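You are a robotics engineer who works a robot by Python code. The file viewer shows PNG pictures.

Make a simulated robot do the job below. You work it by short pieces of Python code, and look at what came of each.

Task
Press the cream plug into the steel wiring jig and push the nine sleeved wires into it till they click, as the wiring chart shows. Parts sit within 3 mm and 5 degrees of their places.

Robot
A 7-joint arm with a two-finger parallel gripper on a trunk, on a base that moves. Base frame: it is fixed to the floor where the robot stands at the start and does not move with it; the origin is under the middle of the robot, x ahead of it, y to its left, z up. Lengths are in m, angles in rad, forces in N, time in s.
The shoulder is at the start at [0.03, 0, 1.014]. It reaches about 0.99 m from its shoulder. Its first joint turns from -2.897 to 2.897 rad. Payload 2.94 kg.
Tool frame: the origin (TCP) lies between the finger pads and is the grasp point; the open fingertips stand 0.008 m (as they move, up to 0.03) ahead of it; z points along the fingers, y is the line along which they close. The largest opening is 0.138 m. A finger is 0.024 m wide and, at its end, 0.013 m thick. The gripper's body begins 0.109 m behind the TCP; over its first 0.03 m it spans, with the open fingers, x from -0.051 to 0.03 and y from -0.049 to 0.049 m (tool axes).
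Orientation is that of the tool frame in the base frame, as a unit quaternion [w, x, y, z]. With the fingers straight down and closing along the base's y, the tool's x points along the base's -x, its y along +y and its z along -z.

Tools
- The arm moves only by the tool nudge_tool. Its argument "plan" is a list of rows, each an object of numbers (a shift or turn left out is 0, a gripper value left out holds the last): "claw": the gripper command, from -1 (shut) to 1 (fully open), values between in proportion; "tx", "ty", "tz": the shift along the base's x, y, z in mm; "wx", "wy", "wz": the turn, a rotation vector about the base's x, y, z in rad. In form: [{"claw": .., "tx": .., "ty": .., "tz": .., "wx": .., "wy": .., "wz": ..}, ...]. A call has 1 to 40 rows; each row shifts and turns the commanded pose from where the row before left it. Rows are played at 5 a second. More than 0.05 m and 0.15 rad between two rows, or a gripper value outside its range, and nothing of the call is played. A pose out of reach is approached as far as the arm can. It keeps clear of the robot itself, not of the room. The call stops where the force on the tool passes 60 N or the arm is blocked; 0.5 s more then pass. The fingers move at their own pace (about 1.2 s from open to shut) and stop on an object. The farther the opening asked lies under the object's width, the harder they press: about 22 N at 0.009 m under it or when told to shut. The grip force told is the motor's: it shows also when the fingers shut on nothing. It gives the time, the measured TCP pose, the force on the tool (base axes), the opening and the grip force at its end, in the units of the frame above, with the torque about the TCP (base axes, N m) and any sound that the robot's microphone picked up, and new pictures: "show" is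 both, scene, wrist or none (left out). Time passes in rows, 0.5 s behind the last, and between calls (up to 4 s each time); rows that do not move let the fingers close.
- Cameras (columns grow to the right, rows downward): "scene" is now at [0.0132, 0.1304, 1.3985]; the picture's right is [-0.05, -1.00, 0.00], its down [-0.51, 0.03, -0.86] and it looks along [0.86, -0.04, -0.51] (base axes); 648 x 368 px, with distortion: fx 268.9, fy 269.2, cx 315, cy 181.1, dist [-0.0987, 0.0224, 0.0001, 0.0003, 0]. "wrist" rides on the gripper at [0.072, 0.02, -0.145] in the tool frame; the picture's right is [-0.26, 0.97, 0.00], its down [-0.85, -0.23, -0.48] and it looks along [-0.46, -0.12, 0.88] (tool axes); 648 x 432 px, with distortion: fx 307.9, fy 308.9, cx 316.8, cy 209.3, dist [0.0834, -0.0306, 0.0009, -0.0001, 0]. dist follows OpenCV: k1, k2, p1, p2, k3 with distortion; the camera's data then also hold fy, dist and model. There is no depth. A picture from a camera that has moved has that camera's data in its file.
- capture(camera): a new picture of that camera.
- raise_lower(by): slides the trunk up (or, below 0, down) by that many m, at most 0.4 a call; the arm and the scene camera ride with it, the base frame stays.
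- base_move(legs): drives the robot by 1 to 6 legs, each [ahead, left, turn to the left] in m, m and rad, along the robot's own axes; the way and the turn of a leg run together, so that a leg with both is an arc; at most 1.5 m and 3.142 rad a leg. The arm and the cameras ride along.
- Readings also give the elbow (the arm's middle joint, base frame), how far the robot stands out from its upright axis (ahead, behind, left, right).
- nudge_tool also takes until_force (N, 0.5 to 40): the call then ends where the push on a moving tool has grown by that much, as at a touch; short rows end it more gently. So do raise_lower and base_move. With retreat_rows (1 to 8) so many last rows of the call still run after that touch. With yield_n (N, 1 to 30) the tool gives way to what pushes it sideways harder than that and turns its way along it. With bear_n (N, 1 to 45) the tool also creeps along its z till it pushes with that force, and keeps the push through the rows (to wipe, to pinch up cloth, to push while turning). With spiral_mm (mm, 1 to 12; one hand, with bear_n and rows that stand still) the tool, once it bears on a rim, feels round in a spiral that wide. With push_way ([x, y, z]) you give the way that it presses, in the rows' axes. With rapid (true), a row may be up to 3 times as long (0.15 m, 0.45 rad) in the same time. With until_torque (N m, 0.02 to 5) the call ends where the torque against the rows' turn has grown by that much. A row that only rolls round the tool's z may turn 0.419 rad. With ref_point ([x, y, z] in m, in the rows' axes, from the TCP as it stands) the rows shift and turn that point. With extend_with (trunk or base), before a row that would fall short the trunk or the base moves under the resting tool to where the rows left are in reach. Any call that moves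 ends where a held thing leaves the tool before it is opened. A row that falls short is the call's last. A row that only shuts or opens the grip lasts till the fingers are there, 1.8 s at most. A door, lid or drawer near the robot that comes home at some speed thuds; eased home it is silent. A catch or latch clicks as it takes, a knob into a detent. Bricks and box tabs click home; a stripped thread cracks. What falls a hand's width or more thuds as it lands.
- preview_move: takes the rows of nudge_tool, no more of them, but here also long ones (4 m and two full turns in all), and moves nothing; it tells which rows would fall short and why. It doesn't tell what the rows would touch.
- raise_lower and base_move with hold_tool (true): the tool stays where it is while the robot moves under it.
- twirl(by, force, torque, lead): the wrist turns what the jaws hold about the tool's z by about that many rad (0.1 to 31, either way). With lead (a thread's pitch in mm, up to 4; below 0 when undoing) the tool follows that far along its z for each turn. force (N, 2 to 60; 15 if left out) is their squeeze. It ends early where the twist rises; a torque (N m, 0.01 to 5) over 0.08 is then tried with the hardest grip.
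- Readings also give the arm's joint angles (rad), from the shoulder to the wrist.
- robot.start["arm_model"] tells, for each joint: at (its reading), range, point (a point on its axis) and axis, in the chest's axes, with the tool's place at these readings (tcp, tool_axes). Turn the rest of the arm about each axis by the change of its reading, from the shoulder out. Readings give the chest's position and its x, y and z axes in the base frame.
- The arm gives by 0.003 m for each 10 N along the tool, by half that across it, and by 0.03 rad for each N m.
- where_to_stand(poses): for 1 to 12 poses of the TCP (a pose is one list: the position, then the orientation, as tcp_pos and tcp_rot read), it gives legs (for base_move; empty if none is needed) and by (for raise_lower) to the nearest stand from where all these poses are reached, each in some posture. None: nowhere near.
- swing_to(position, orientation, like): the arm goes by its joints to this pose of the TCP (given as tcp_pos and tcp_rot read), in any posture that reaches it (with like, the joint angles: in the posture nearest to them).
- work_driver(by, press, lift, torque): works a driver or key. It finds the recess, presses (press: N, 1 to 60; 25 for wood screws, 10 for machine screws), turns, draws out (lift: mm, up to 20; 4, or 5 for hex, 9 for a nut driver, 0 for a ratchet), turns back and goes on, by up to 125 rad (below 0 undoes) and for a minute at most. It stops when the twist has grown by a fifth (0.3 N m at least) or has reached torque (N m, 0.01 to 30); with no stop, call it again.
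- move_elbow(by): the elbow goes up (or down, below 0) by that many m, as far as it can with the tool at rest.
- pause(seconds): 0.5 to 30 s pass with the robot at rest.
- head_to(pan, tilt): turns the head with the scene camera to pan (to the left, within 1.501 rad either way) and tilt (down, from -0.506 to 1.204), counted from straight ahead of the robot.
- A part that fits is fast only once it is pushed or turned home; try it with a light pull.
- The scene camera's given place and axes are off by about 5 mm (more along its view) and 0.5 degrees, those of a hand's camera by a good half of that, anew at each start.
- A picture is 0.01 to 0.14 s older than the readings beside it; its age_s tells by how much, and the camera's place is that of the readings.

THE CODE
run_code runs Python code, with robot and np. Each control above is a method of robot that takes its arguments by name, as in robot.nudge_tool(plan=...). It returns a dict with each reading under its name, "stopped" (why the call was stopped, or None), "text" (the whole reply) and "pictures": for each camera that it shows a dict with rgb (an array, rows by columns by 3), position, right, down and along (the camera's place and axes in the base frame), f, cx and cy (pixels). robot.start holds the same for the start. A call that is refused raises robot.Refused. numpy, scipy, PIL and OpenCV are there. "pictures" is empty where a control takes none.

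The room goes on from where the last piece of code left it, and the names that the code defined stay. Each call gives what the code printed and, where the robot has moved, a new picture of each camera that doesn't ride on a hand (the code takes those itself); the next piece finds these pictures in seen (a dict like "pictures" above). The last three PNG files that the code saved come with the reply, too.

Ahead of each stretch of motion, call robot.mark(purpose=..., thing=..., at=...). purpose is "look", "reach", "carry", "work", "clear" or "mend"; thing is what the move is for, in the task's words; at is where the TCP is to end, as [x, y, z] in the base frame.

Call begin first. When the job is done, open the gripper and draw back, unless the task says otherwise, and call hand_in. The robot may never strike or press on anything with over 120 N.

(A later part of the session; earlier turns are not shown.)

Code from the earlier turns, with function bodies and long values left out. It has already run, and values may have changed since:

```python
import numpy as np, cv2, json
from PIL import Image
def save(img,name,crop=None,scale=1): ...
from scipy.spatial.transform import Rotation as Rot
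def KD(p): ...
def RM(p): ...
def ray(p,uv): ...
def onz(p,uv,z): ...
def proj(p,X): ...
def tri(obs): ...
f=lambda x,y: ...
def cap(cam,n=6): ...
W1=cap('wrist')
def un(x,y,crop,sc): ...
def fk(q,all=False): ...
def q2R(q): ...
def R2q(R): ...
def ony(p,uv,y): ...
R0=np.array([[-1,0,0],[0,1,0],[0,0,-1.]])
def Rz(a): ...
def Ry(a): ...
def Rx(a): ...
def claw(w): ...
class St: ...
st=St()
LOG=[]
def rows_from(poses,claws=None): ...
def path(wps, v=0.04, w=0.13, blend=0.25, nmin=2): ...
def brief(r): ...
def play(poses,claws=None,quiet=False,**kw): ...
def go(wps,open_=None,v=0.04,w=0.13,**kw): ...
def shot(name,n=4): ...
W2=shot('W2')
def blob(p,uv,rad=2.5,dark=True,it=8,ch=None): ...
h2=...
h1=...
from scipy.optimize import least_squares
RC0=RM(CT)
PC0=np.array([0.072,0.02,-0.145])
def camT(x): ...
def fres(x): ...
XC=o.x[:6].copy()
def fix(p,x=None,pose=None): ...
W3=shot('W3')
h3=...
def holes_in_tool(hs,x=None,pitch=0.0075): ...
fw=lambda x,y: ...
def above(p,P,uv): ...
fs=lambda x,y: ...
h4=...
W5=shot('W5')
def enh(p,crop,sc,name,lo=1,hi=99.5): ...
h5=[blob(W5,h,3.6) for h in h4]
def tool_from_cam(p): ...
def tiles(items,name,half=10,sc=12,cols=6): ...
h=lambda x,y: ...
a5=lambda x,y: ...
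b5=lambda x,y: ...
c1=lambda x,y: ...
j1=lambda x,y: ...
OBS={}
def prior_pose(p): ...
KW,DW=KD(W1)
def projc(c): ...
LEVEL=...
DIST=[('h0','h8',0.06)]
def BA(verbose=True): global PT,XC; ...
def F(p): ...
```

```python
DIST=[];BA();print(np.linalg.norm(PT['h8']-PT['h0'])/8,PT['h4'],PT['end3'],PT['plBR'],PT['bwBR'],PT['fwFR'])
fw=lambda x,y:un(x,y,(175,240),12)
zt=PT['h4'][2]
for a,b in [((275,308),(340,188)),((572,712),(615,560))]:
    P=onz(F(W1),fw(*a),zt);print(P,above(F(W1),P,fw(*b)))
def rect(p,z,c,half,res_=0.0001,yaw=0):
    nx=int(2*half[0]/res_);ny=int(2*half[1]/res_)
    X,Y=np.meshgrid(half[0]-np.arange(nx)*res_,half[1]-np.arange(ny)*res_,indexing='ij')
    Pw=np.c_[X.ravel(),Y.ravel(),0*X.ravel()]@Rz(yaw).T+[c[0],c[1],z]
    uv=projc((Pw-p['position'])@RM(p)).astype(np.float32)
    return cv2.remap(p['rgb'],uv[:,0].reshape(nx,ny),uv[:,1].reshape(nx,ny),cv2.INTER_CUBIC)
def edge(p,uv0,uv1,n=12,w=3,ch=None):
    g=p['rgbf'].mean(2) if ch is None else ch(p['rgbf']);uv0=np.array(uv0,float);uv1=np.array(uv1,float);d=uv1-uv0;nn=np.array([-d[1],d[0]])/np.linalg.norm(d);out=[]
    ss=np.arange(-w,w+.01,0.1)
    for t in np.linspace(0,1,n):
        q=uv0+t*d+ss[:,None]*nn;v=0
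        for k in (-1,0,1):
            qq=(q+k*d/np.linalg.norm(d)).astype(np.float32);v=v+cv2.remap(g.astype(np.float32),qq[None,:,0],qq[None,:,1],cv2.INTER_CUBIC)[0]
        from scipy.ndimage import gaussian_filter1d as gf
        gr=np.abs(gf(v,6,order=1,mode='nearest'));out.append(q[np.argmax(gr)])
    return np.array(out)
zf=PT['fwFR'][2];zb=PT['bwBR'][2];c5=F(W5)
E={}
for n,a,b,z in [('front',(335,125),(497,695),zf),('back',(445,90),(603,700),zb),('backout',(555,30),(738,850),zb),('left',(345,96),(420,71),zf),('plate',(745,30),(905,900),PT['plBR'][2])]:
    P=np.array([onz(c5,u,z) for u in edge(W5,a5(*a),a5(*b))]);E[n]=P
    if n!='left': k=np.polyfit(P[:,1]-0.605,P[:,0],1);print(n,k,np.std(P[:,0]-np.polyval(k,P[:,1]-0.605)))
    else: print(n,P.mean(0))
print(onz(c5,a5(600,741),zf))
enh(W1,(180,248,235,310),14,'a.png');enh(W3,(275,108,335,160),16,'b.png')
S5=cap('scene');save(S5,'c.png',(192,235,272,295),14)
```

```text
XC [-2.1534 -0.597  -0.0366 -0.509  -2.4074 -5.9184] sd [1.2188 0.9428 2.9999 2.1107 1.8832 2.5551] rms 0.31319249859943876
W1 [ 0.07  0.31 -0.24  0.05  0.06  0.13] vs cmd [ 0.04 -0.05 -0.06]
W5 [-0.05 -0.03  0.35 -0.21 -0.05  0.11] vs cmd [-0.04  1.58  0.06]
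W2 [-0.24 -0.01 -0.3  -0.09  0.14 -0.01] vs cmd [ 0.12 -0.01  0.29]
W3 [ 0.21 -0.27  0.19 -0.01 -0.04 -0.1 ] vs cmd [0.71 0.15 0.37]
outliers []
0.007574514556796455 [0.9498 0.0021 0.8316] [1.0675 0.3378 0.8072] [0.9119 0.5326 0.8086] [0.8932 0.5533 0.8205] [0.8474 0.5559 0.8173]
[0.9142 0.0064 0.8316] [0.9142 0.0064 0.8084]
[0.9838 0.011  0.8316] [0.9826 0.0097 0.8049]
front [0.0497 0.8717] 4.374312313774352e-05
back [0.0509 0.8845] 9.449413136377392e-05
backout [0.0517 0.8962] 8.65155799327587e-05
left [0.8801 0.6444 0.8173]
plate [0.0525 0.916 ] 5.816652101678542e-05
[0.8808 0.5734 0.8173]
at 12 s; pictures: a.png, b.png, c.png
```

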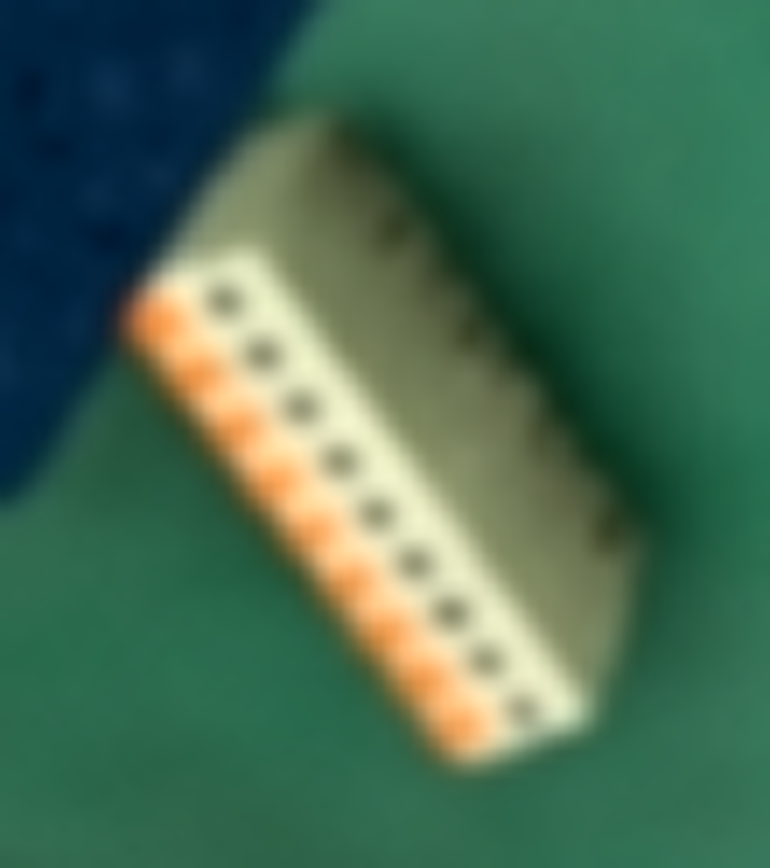

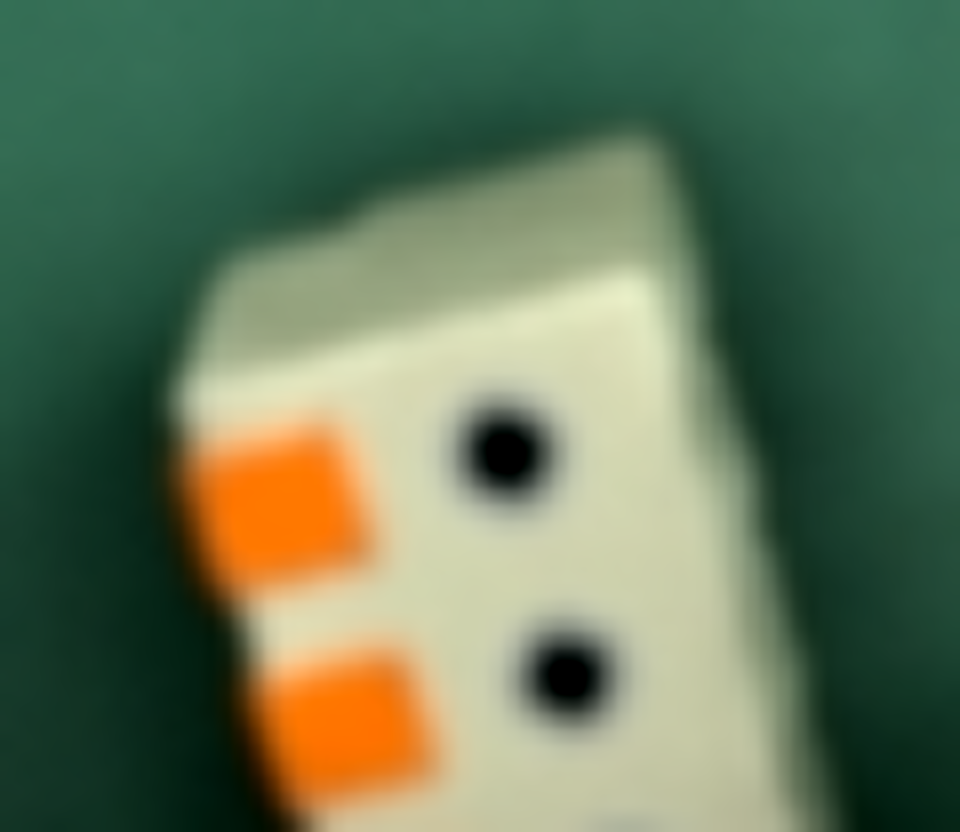

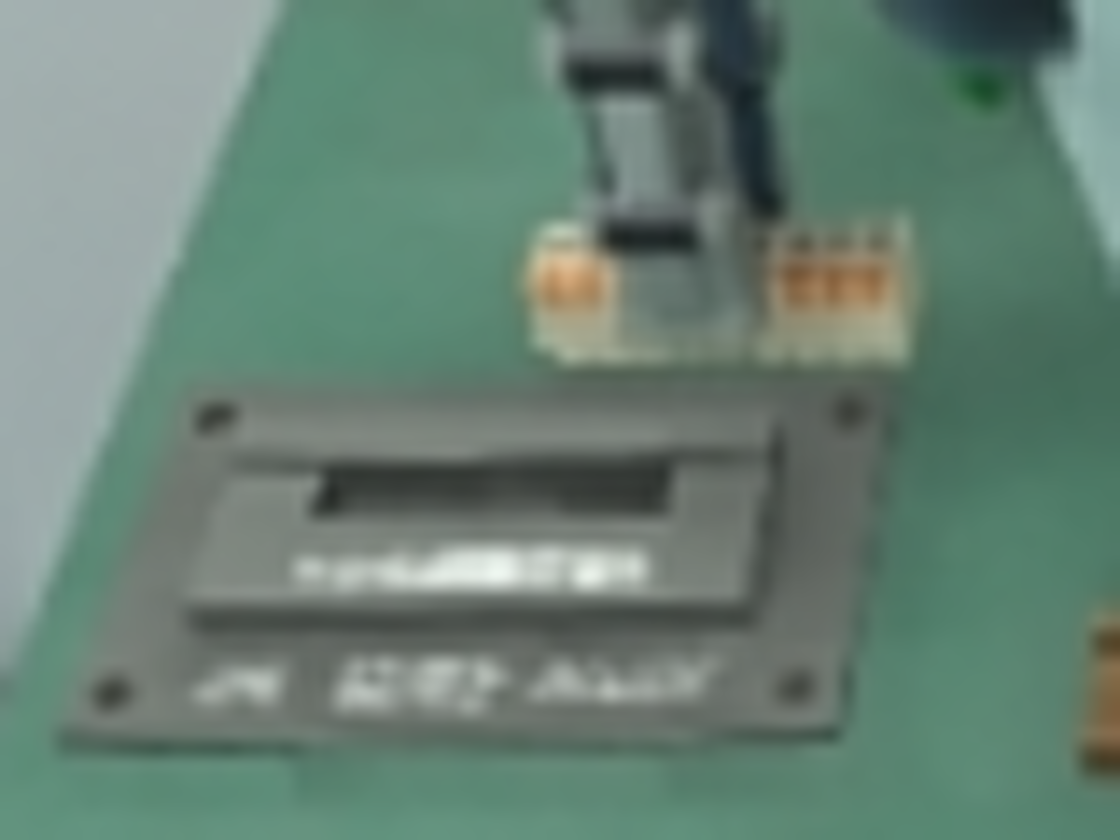

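```python
DIST=[('h0','h8',0.00762*8)];BA(False);print(PT['h4'],PT['end3'],PT['plBR'],PT['bwBR'],PT['fwFR'])
c=camT(XC)
v3,_=holes_in_tool(h3,pitch=0.00762);print(v3)
b3=lambda x,y:un(x,y,(275,108),16)
def onx(p,uv,x):
    o,d=ray(p,uv); return o+d*(x-o[0])/d[0]
z0=v3[2]-0.0343*v3[4]
H0=onz(c,h3[0],z0);print('hole',H0)
P=[onz(c,b3(*u),z0) for u in [(168,392),(660,262)]];print(P)
for u in [(222,252),(340,222),(375,198),(660,120)]: print(onx(c,b3(*u),P[1][0]))
print('ribs',ony(c,b3(760,480),H0[1]+0.0065),onz(c,b3(760,480),z0+0.025),onz(c,b3(660,120),z0+0.025),onz(c,b3(375,198),z0+0.025))
v5,_=holes_in_tool(h5[:8],pitch=0.00762);print('in hand',v5)
zf=PT['fwFR'][2];zb=PT['bwBR'][2];c5=F(W5)
for n,a,b,z in [('front',(335,125),(497,695),zf),('back',(445,90),(603,700),zb),('left',(345,96),(420,71),zf)]:
    P=np.array([onz(c5,u,z) for u in edge(W5,a5(*a),a5(*b))]);E[n]=P
    if n!='left': k=np.polyfit(P[:,1]-0.609,P[:,0],1);print(n,k)
    else: print(n,P.mean(0))
print(onz(c5,a5(600,741),zf),onz(c5,a5(318,495),zf),W5['pose'])
```

```text
XC [-1.7395 -1.0673 -0.0431 -1.3761 -2.4968 -5.932 ] sd [1.1706 0.843  2.9999 1.9805 1.8823 2.5672] rms 0.322774608120056
outliers []
[0.9499 0.0017 0.8307] [1.0674 0.3379 0.8071] [0.9116 0.533  0.8085] [0.8929 0.5537 0.8204] [0.8471 0.5563 0.8172]
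[-0.0008  0.0025  0.014  -0.0046  0.0069]
hole [0.0297 0.0027 0.0137]
[array([ 0.0344, -0.0073,  0.0137]), array([0.0343, 0.0091, 0.0137])]
[ 0.0343 -0.007   0.0328]
[ 0.0343 -0.0027  0.0324]
[ 0.0343 -0.0015  0.0348]
[0.0343 0.009  0.0347]
ribs [0.0205 0.0092 0.0367] [0.0199 0.0091 0.0387] [0.0335 0.0088 0.0387] [ 0.0335 -0.0019  0.0387]
in hand [-0.0028  0.0023  0.019  -0.0022 -0.0079]
front [0.0497 0.8717]
back [0.0509 0.8844]
left [0.8798 0.6448 0.8172]
[0.8805 0.5738 0.8172] [0.8582 0.6105 0.8172] (array([0.872 , 0.5566, 0.905 ]), array([[ 0.063 ,  0.998 ,  0.0019],
       [ 0.998 , -0.063 ,  0.0043],
       [ 0.0044,  0.0016, -1.    ]]))
at 12 s; pictures: none, as the robot has not moved
```

```python
JY=-0.051
Rt=Rz(JY+0.0022-np.pi/2)@R0
pt=np.array([0.878,0.6092,0.823])-Rt@np.array([-0.0028,0.0032,0.044])
pn,Rn=W5['pose']
pc=st.p+(pt-pn);Rc=Rt@Rn.T@st.R
print(pt,pc)
r=go([(pc+[0,-0.006,0.016],Rc),(pc,Rc)],v=0.02)
W6=shot('W6'); enh(W6,(190,20,420,270),5,'a.png',1,97)
print(prior_pose(W6))
```

```text
[0.8749 0.6122 0.867 ] [0.875  0.6106 0.867 ]
t: 13.9 | tcp_pos: [0.8755, 0.6102, 0.8658] | tcp_rot: [-0.002, 0.725, 0.688, 0.0] | force: [-0.3, -0.6, 0.1] | ft_torque: [0.0, -0.02, 0.02] | gripper_width: 0.0161 | gripper_force: 21.7 | joint angles: [-0.782, 0.766, -0.265, 1.25, 0.204, 1.15, 2.073] | joints allow a turn about the tool's z of: [1.222, -5.585] | chest position: [0.337, 0.2851, 1.0147] | stopped: None
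  err mm [ 0.5148 -0.3742 -1.2077] rot [ 0.0073  0.001  -0.0016]
(array([0.8747, 0.6105, 0.8664]), array([[ 0.0531,  0.9986, -0.0013],
       [ 0.9986, -0.0531,  0.003 ],
       [ 0.0029, -0.0014, -1.    ]]))
at 14 s; pictures: scene, a.png
```

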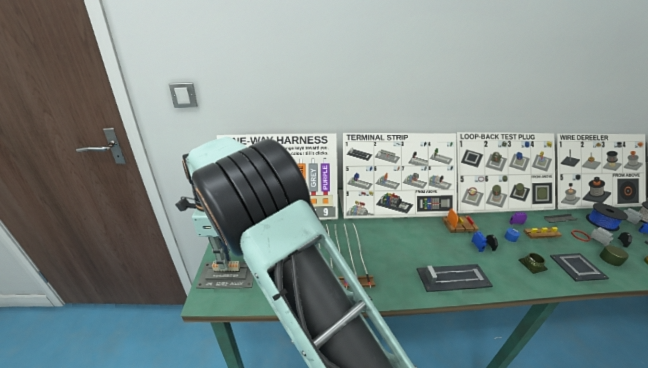

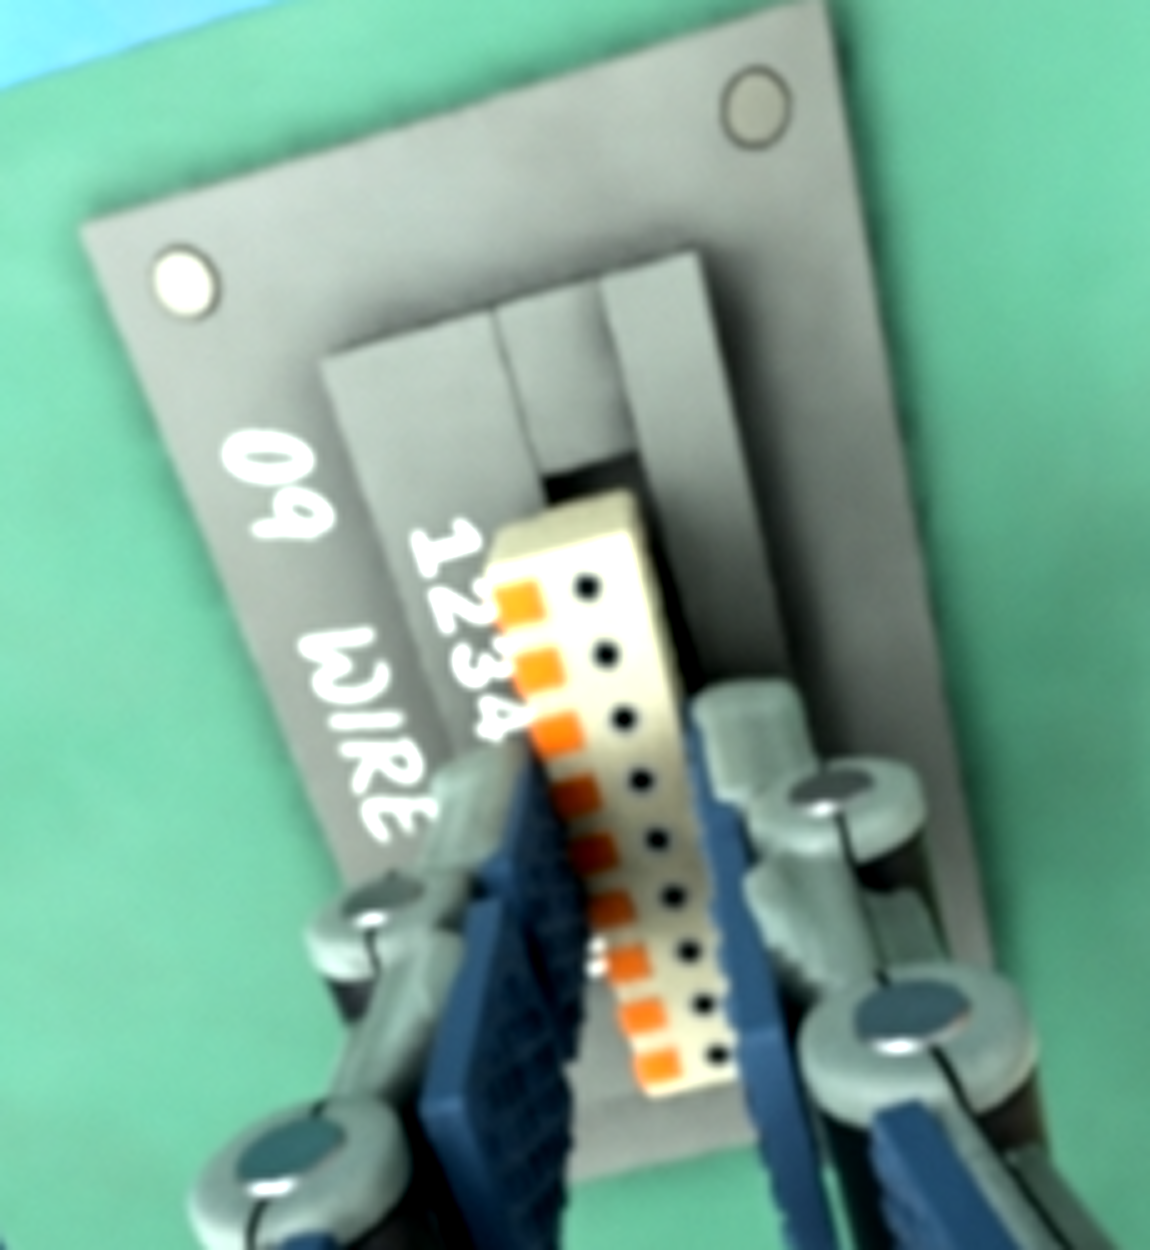

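```python
a6=lambda x,y:un(x,y,(190,20),5)
c6=F(W6);JC=np.array([0.878,0.6092,0]);RJ_=Rz(JY)
toJ=lambda P:(np.array(P)-JC)@RJ_*1000
zp=PT['plBR'][2]
for n in ['plBR','plFR','scrBR','scrFR','bwBR','bwFR','fwFR']: print(n,toJ(PT[n]))
for n,u,z in [('plFL',(81,225),zp),('scrFL',(186,283),zp+.0003),('scrBL',(756,107),zp+.0003),('fwFL',(321,362),zf),('bwBL',(697,250),zb),('bwFL',(598,278),zb),('pkFL',(543,478),zf)]: print(n,toJ(onz(c6,a6(*u),z)))
for n,a,b,z in [('back',(641,468),(684,660),zb),('backout',(705,280),(770,580),zb),('left',(555,475),(625,457),zf),('plate',(835,50),(940,670),zp)]:
    P=toJ([onz(c6,u,z) for u in edge(W6,a6(*a),a6(*b),6,1.5)]);print(n,P[:,:2].round(1).tolist())
for n,a,b,z in [('front',(335,125),(497,695),zf),('back',(445,90),(603,700),zb),('backout',(555,30),(738,850),zb),('left',(345,96),(420,71),zf),('plate',(745,30),(905,900),zp)]:
    print('W5',n,toJ([onz(c5,u,z) for u in edge(W5,a5(*a),a5(*b))]).mean(0))
h6=[blob(W6,h,3.6) for h in h4];v6=holes_in_tool(h6[:8],pitch=0.00762)[0];print(v6)
pp,RR=prior_pose(W6)
for x in (0.0343,-0.0343): print('foot',toJ(pp+RR@(v6[:3]+[x,-0.0046-x*v6[3],0.025])),toJ(pp+RR@(v6[:3]+[x,0.0063-x*v6[3],0.025])))
enh(W6,(275,95,335,150),16,'a.png')
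```

```text
plBR [ 37.4674 -74.3863 808.491 ]
plFR [-51.8755 -74.2758 808.4777]
scrBR [ 28.0592 -65.3002 808.7257]
scrFR [-42.1178 -65.5465 808.7398]
bwBR [ 17.7598 -54.6749 820.415 ]
bwFR [  6.531  -54.7702 820.4008]
fwFR [-28.1176 -54.3777 817.1584]
plFL [-50.6913  74.6972 808.491 ]
scrFL [-41.2596  66.0209 808.791 ]
scrBL [ 28.6982  66.2642 808.791 ]
fwFL [-27.0215  54.541  817.1584]
bwBL [ 18.6025  54.9454 820.415 ]
bwFL [  7.1159  55.1137 820.415 ]
pkFL [ -5.5481  35.3349 817.1584]
back [[6.8, 34.0], [6.9, 29.4], [6.7, 24.7], [5.5, 19.9], [5.3, 14.9], [5.2, 9.8]]
backout [[18.5, 51.8], [18.6, 45.3], [18.6, 38.6], [18.6, 31.7], [18.6, 24.4], [18.6, 16.9]]
left [[-4.0, 35.5], [-2.2, 35.4], [-0.5, 35.5], [1.3, 35.5], [3.1, 35.5], [4.8, 35.5]]
plate [[38.3, 69.2], [38.3, 56.7], [38.3, 43.2], [38.2, 28.6], [38.3, 12.7], [38.4, -4.5]]
W5 front [ -6.3282   4.74   817.1584]
W5 back [  6.438    2.9848 820.415 ]
W5 backout [ 18.1141  -5.8756 820.415 ]
W5 left [  0.0182  35.6677 817.1584]
W5 plate [ 37.8527 -15.6953 808.491 ]
[-0.0028  0.0023  0.0188 -0.0023 -0.0051]
foot [ -5.5149  32.8185 822.7041] [  5.3851  32.7949 822.6883]
foot [ -5.8232 -35.7807 822.505 ] [  5.0768 -35.8043 822.4892]
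at 14 s; pictures: a.png
```

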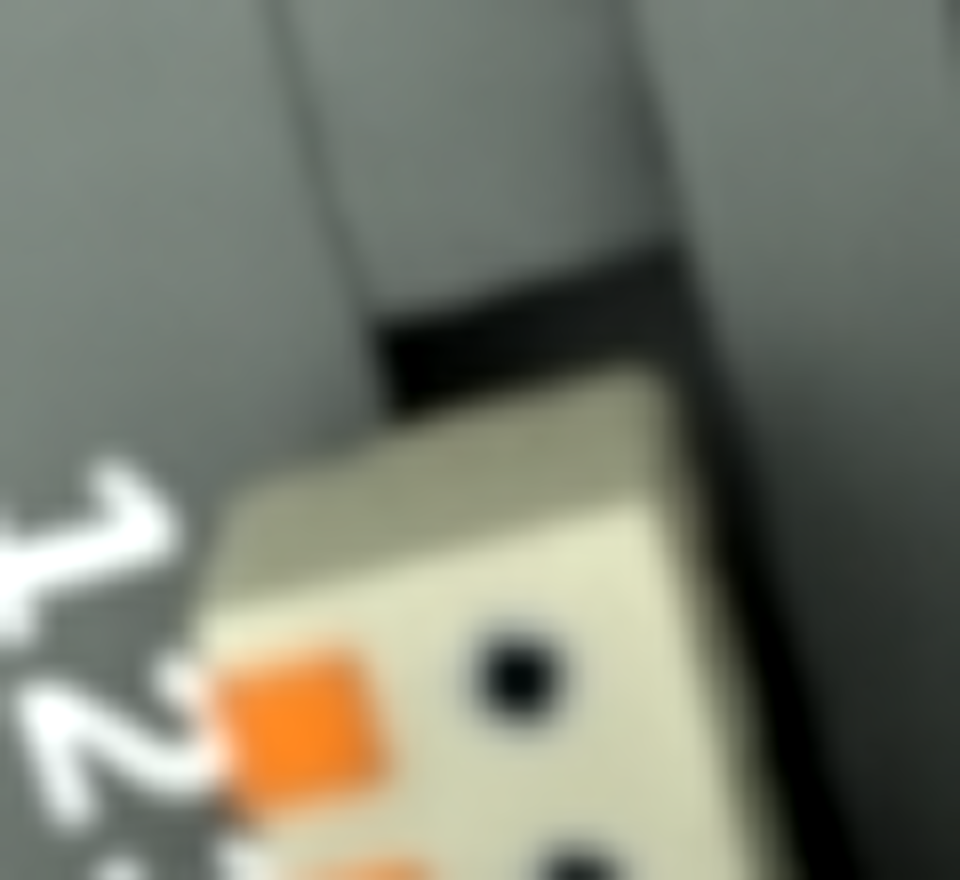

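```python
p=st.p+RJ_@np.array([0.0007,0.0015,-0.0005])
ps=[(p-[0,0,0.002*i],st.R) for i in range(9)]
robot.mark(purpose='work',thing='cream plug into the wiring jig',at=[float(p[0]),float(p[1]),0.853])
r=play(ps,until_force=8)
W7=shot('W7'); enh(W7,(190,20,420,270),5,'a.png',1,97)
print(prior_pose(W7))
```

```text
t: 15.9 | tcp_pos: [0.8745, 0.6132, 0.8533] | tcp_rot: [0.002, 0.727, 0.687, 0.001] | force: [0.2, -3.1, 6.9] | ft_torque: [-0.07, -0.05, 0.0] | gripper_width: 0.0161 | gripper_force: 21.5 | joint angles: [-0.785, 0.787, -0.265, 1.251, 0.202, 1.126, 2.08] | joints allow a turn about the tool's z of: [1.222, -5.76] | chest position: [0.3365, 0.2847, 1.0148] | heard: snap | stopped: None
  err mm [-1.2607  1.1634  2.7923] rot [ 0.0028 -0.006  -0.0058]
(array([0.8752, 0.613 , 0.8538]), array([[ 0.0559,  0.9984,  0.0054],
       [ 0.9984, -0.0559, -0.0022],
       [-0.0019,  0.0055, -1.    ]]))
at 16 s; pictures: scene, a.png
```

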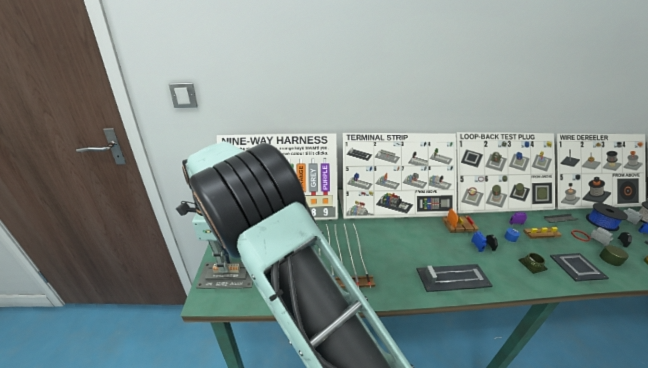

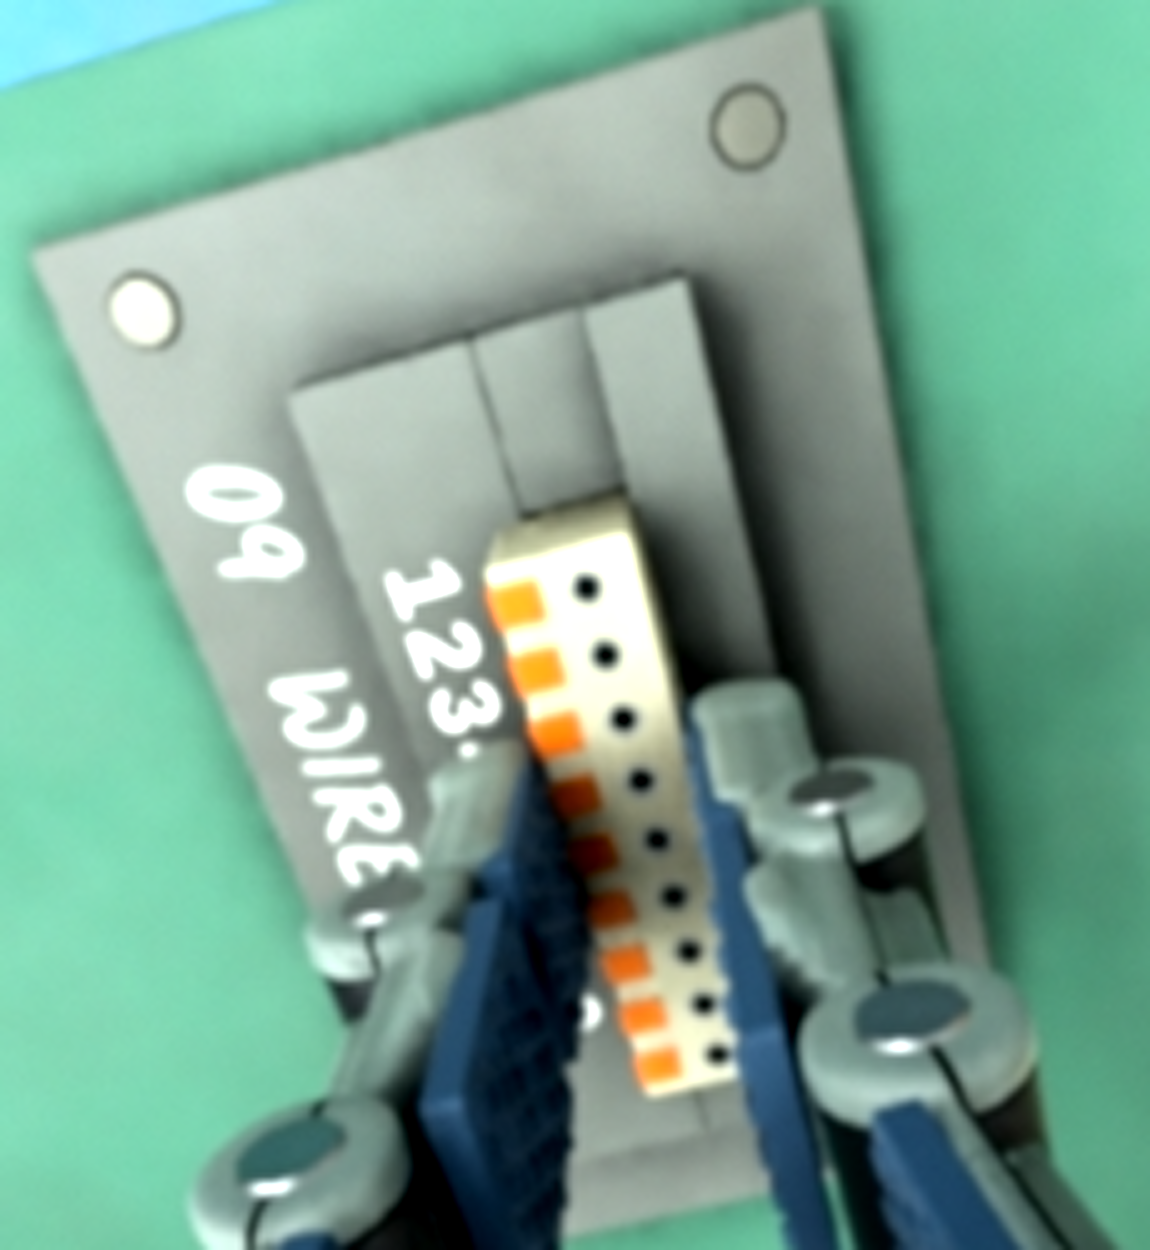

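```python
p=st.p.copy()
r=play([(p-[0,0,0.0025],st.R)])
r=play([(p+[0,-0.0004,0.002],st.R),(p+[0,-0.0004,0.005],st.R),(p+[0,-0.0004,0.005],st.R),(p+[0,-0.0004,0.005],st.R)])
W8=shot('W8');h8=[blob(W8,h,3.6) for h in h4];print(holes_in_tool(h8[:8],pitch=0.00762),prior_pose(W8)[0])
```

```text
t: 16.3 | tcp_pos: [0.8746, 0.6132, 0.8533] | tcp_rot: [0.002, 0.727, 0.687, 0.0] | force: [-2.6, -2.6, 12.0] | ft_torque: [-0.05, 0.01, 0.0] | gripper_width: 0.0161 | gripper_force: 21.7 | joint angles: [-0.784, 0.791, -0.265, 1.246, 0.202, 1.129, 2.079] | joints allow a turn about the tool's z of: [1.222, -5.76] | chest position: [0.336, 0.2844, 1.0149] | stopped: None
  err mm [-1.1607  1.1634  5.2923] rot [ 0.0014 -0.0046 -0.0058]
t: 17.2 | tcp_pos: [0.8746, 0.6132, 0.8533] | tcp_rot: [0.002, 0.727, 0.687, 0.0] | force: [-0.3, 0.5, -2.7] | mean force: [-0.46, -0.15, -2.07] | ft_torque: [0.08, -0.19, -0.05] | gripper_width: 0.0161 | gripper_force: 22.0 | joint angles: [-0.785, 0.787, -0.265, 1.251, 0.202, 1.129, 2.079] | joints allow a turn about the tool's z of: [1.222, -5.76] | chest position: [0.337, 0.2852, 1.0146] | stopped: None
  err mm [-1.1607  1.5634 -2.2077] rot [ 0.0014 -0.0046 -0.0058]
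(array([-0.0029,  0.0023,  0.0191, -0.0002, -0.0062]), np.float64(0.08417098256421696)) [0.8749 0.6122 0.8545]
at 17 s; pictures: scene
```

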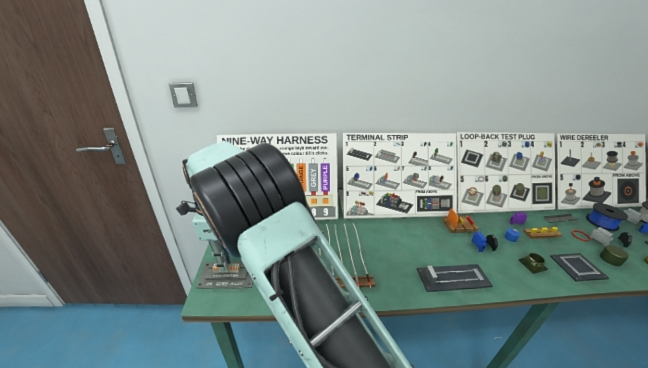

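```python
OBS['pkFL']=[(W5,a5(328,101)),(W6,a6(543,478))]
OBS['scrBL']=[(W6,a6(756,107)),(W7,a6(748,126))];OBS['scrFL']=[(W6,a6(186,283)),(W7,a6(144,311))]
LEVEL[2]=['scrBR','scrFR','scrBL','scrFL']
BA()
for n in ['scrBR','scrFR','scrBL','scrFL','pkFL']: print(n,toJ(PT[n]))
pp,RR=W7['pose'];h7=[blob(W7,h,3.6) for h in h4];v7=holes_in_tool(h7[:8],pitch=0.00762)[0]
print('hole5',pp+RR@v7[:3],toJ(pp+RR@v7[:3]))
c=F(W1);WN=['brown','red','orange','yellow','green','blue','purple','grey','black']
wt=[(1001,61),(874,98),(749,135),(631,170),(516,203),(405,233),(297,262),(193,292),(92,322)]
we=[(985,232),(867,264),(749,296),(637,325),(529,353),(422,382),(322,408),(223,434),(127,458)]
WP={}
for n,a,b in zip(WN,wt,we):
    A=onz(c,c1(*a),PT['ye_t'][2]);B=onz(c,c1(*b),PT['ye_t'][2]);WP[n]=(A,B);print(n,A,B,np.linalg.norm(B-A),np.arctan2(*(B-A)[1::-1]))
BETA=np.radians(35)
def Rpick(yaw): return Rz(yaw)@Ry(BETA)@R0
RINS=Rz(JY)@np.array([[0,-np.sin(BETA),-np.cos(BETA)],[-1,0,0],[0,np.cos(BETA),-np.sin(BETA)]]).T
pT=np.array([np.cos(BETA),0,np.sin(BETA)]);nT=np.array([-np.sin(BETA),0,np.cos(BETA)])
print(Rpick(0)@pT,Rpick(0)@nT,RINS@pT,RINS@nT,np.linalg.det(RINS))
TIP=np.array([-0.012,0,0.030])-0.0045*nT+0.0345*pT
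def ik(p,R,q):
    C=np.array(st.r['chest axes']).T;pc=C.T@(p-st.r['chest position']);Rc=C.T@R;q=np.array(q,float)
    def e(q):
        a,b=fk(q);return np.r_[pc-a,0.3*Rot.from_matrix(Rc@b.T).as_rotvec()]
    for _ in range(15):
        e0=e(q);J=np.array([(e(q+1e-5*np.eye(7)[i])-e0)/1e-5 for i in range(7)]).T;q=q-np.linalg.pinv(J)@e0
    return q
H5=pp+RR@v7[:3]
for wn,k in [('red',1),('black',5),('brown',9)]:
    ppk=WP[wn][0]-Rpick(-0.055)@TIP;pin=H5+RJ_@[0,(5-k)*0.00762,0]-RINS@TIP
    ps=path([(ppk+[0,0,0.05],Rpick(-0.055)),(pin+[0,0,0.02],RINS)])
    q=st.r['joint angles']
    for i,(a,b) in enumerate(ps):
        q=ik(a,b,q)
        if i%6==1 or i==len(ps)-1: print(i,q.round(2))
    print(wn,ppk,pin,robot.preview_move(plan=rows_from(ps))['text'])
```

```text
XC [-1.8074 -1.0692  0.1976 -1.1475 -2.2876 -6.1574] sd [1.1676 0.8425 3.0008 1.9455 1.8531 2.504 ] rms 0.3181873540465628
W1 [-0.01  0.46 -0.25  0.24  0.01  0.09] vs cmd [-0.04  0.1  -0.07]
W5 [-0.09 -0.03  0.29 -0.18  0.02  0.11] vs cmd [-0.09  1.58 -0.  ]
W2 [-0.19 -0.08 -0.18 -0.17  0.12  0.05] vs cmd [ 0.17 -0.09  0.42]
W3 [ 0.26 -0.31  0.14 -0.01 -0.03 -0.11] vs cmd [0.76 0.11 0.31]
W6 [-0.46  0.53  0.03  0.09  0.08  0.04] vs cmd [-0.72  0.48 -0.59]
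W7 [ 0.52 -0.54 -0.03 -0.07 -0.07 -0.04] vs cmd [-0.08  0.45  3.25]
outliers []
scrBR [ 27.9779 -65.3408 808.3947]
scrFR [-42.2148 -65.6046 808.4095]
scrBL [ 28.084  66.761 808.402]
scrFL [-41.9229  66.6071 808.402 ]
pkFL [ -6.2435  35.515  815.3033]
hole5 [0.8779 0.6093 0.8343] [ -0.1391   0.1036 834.2754]
brown [0.7986 0.4758 0.8166] [0.8431 0.4731 0.8166] 0.044516632634634644 -0.05866430597132613
red [0.7972 0.445  0.8166] [0.8417 0.4428 0.8166] 0.044587604721718764 -0.05007470978038525
orange [0.7958 0.4137 0.8166] [0.8403 0.4113 0.8166] 0.0445343566846886 -0.05257938604147933
yellow [0.7945 0.383  0.8166] [0.8385 0.3805 0.8166] 0.04405695841504429 -0.05794394841807677
green [0.793  0.352  0.8166] [0.8368 0.3496 0.8166] 0.04387384290975574 -0.05471199343486621
blue [0.791  0.3212 0.8166] [0.8354 0.318  0.8166] 0.04456763544452429 -0.0711359482447107
purple [0.789  0.2902 0.8166] [0.8338 0.2876 0.8166] 0.04491023599772132 -0.05856968437314684
grey [0.7876 0.2593 0.8166] [0.8323 0.2565 0.8166] 0.044720404417738086 -0.062155036889404214
black [0.7866 0.2284 0.8166] [0.8304 0.2258 0.8166] 0.043852649240677145 -0.05980710880720147
[-1.  0. -0.] [ 0.  0. -1.] [ 0.  0. -1.] [0.051  0.9987 0.    ] 1.0
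1 [-0.7   0.76 -0.2   1.28  0.22  1.15  1.87]
7 [-0.38  0.78  0.01  1.22  0.24  1.42  1.03]
13 [-0.23  0.89  0.14  1.05  0.09  1.74  0.32]
19 [-0.12  0.64  0.33  1.44  0.12  1.19 -0.23]
25 [ 0.2   0.63  0.68  1.72  0.34  0.7  -1.03]
30 [ 0.42  0.92  1.    1.73  0.37  0.55 -1.65]
red [0.839  0.4427 0.8436] [0.878  0.6128 0.8762] every row is in reach
1 [-0.68  0.73 -0.21  1.34  0.22  1.12  1.84]
7 [-0.21  0.69 -0.04  1.39  0.21  1.39  0.81]
13 [ 0.06  0.8   0.04  1.21 -0.03  1.7  -0.03]
19 [ 0.13  0.56  0.28  1.57  0.13  1.21 -0.5 ]
25 [ 0.33  0.57  0.63  1.78  0.43  0.79 -1.23]
30 [ 0.44  0.86  0.92  1.76  0.52  0.61 -1.8 ]
black [0.8285 0.2261 0.8436] [0.8765 0.5824 0.8762] every row is in reach
1 [-0.71  0.76 -0.2   1.27  0.22  1.15  1.88]
7 [-0.4   0.8   0.02  1.19  0.24  1.43  1.06]
13 [-0.27  0.92  0.15  0.99  0.1   1.76  0.37]
19 [-0.11  0.64  0.33  1.45  0.12  1.19 -0.24]
25 [ 0.28  0.61  0.68  1.76  0.37  0.73 -1.12]
30 [ 0.54  0.88  0.98  1.78  0.43  0.63 -1.76]
brown [0.8404 0.4735 0.8436] [0.8749 0.5519 0.8762] every row is in reach
at 17 s; pictures: scene
```

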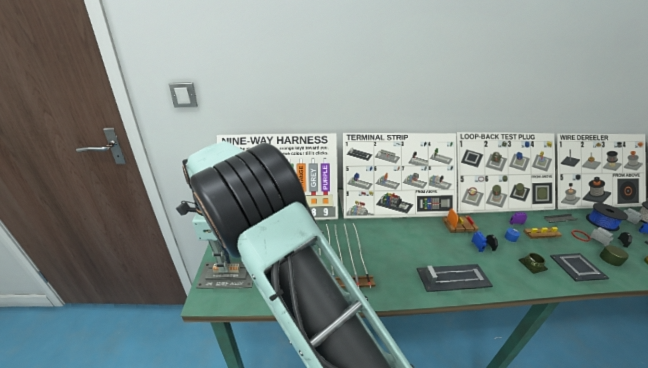

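```python
robot.mark(purpose='clear',thing='cream plug',at=(st.p+[0,0,0.04]).tolist())
r=play([(st.p,st.R)],[claw(0.026)],quiet=True)
RP=Rpick(-0.056)
ppk=WP['red'][0]-RP@TIP
robot.mark(purpose='reach',thing='red sleeved wire',at=ppk.tolist())
ps=path([(st.p+[0,0,0.05],st.R),(ppk+[0,0.02,0.055],RP),(ppk+[0,0,0.035],RP)])
r=play(ps,[None]*5+[claw(0.020)]*(len(ps)-5))
W9=shot('W9');save(W9,'a.png',None,2);save(W9,'b.png',(220,110,420,250),6)
print(prior_pose(W9))
```

```text
t: 21.6 | tcp_pos: [0.8373, 0.4446, 0.8769] | tcp_rot: [-0.302, 0.025, 0.953, 0.008] | force: [0.1, -0.4, -0.2] | ft_torque: [-0.01, 0.04, 0.02] | gripper_width: 0.0201 | gripper_force: 0.1 | joint angles: [-0.237, 0.934, 0.115, 1.03, 0.098, 1.765, 0.319] | joints allow a turn about the tool's z of: [2.967, -3.84] | chest position: [0.3369, 0.2851, 1.0147] | stopped: None
  err mm [-1.6868  1.9447 -1.6647] rot [0.0003 0.0029 0.0035]
(array([0.8374, 0.4444, 0.8774]), array([[-0.8165,  0.0521, -0.575 ],
       [ 0.0421,  0.9986,  0.0307],
       [ 0.5758,  0.0009, -0.8176]]))
at 22 s; pictures: scene, a.png, b.png
```

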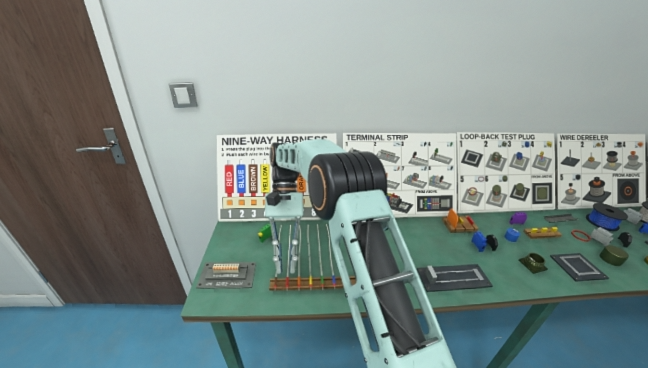

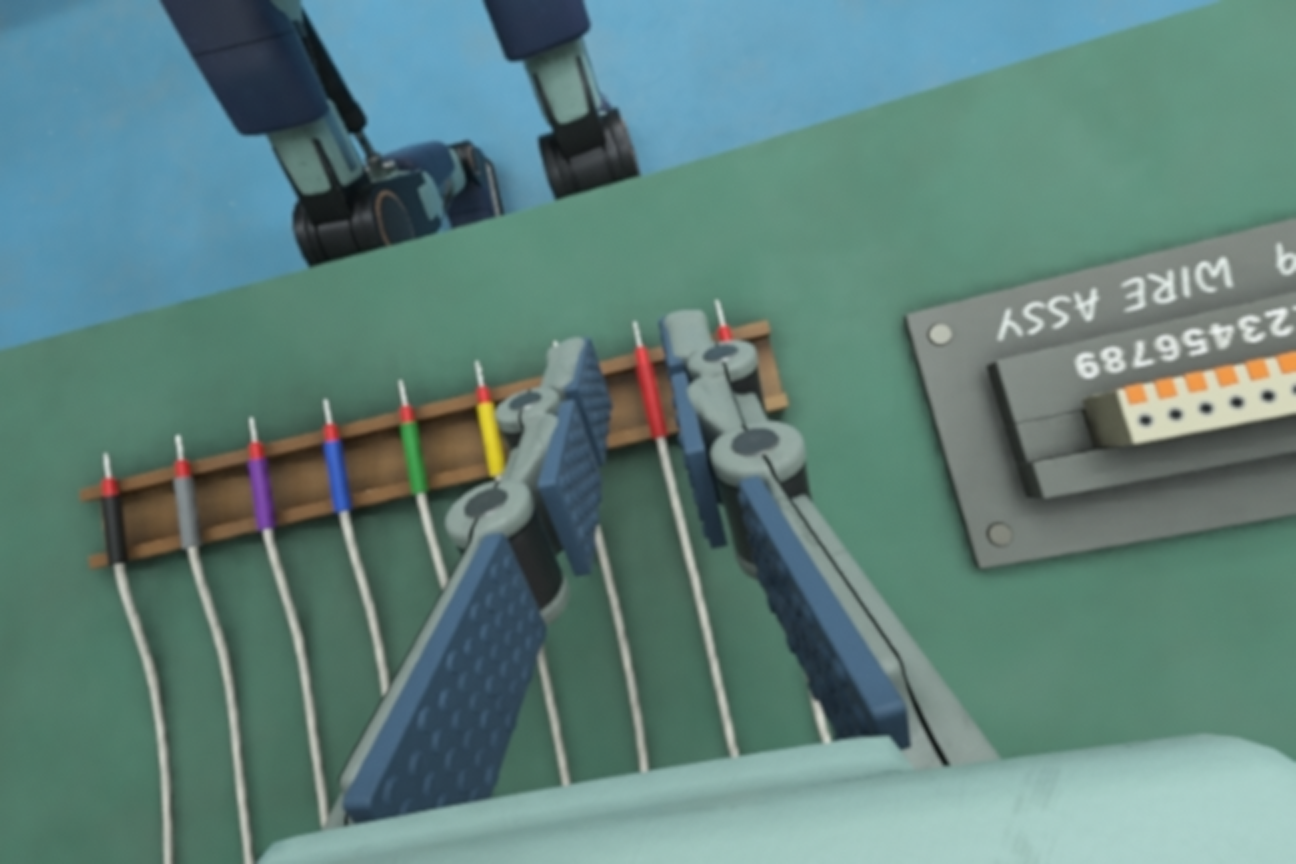

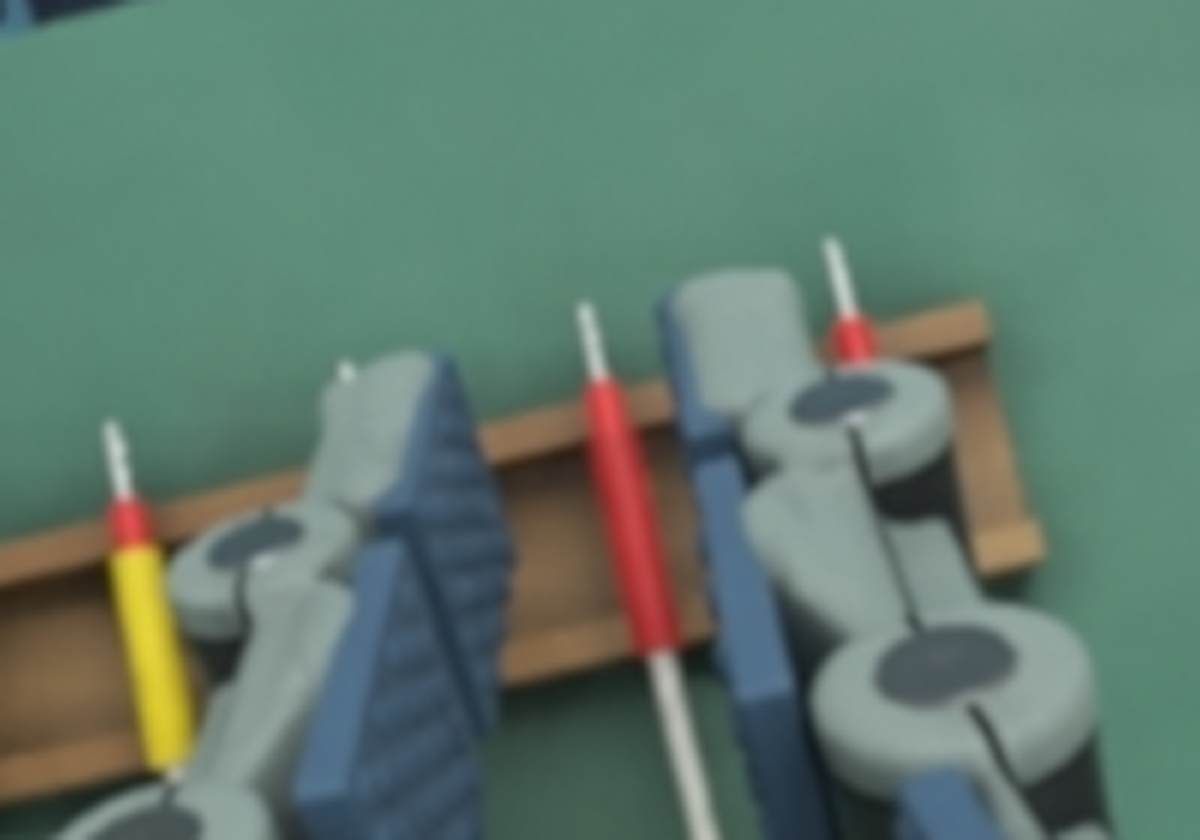

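```python
save(W9,'a.png',(30,170,270,300),6);enh(W9,(445,140,648,295),6,'b.png',0.5,99.9);enh(W9,(262,145,372,225),12,'c.png')
```

```text
at 22 s; pictures: a.png, b.png, c.png
```

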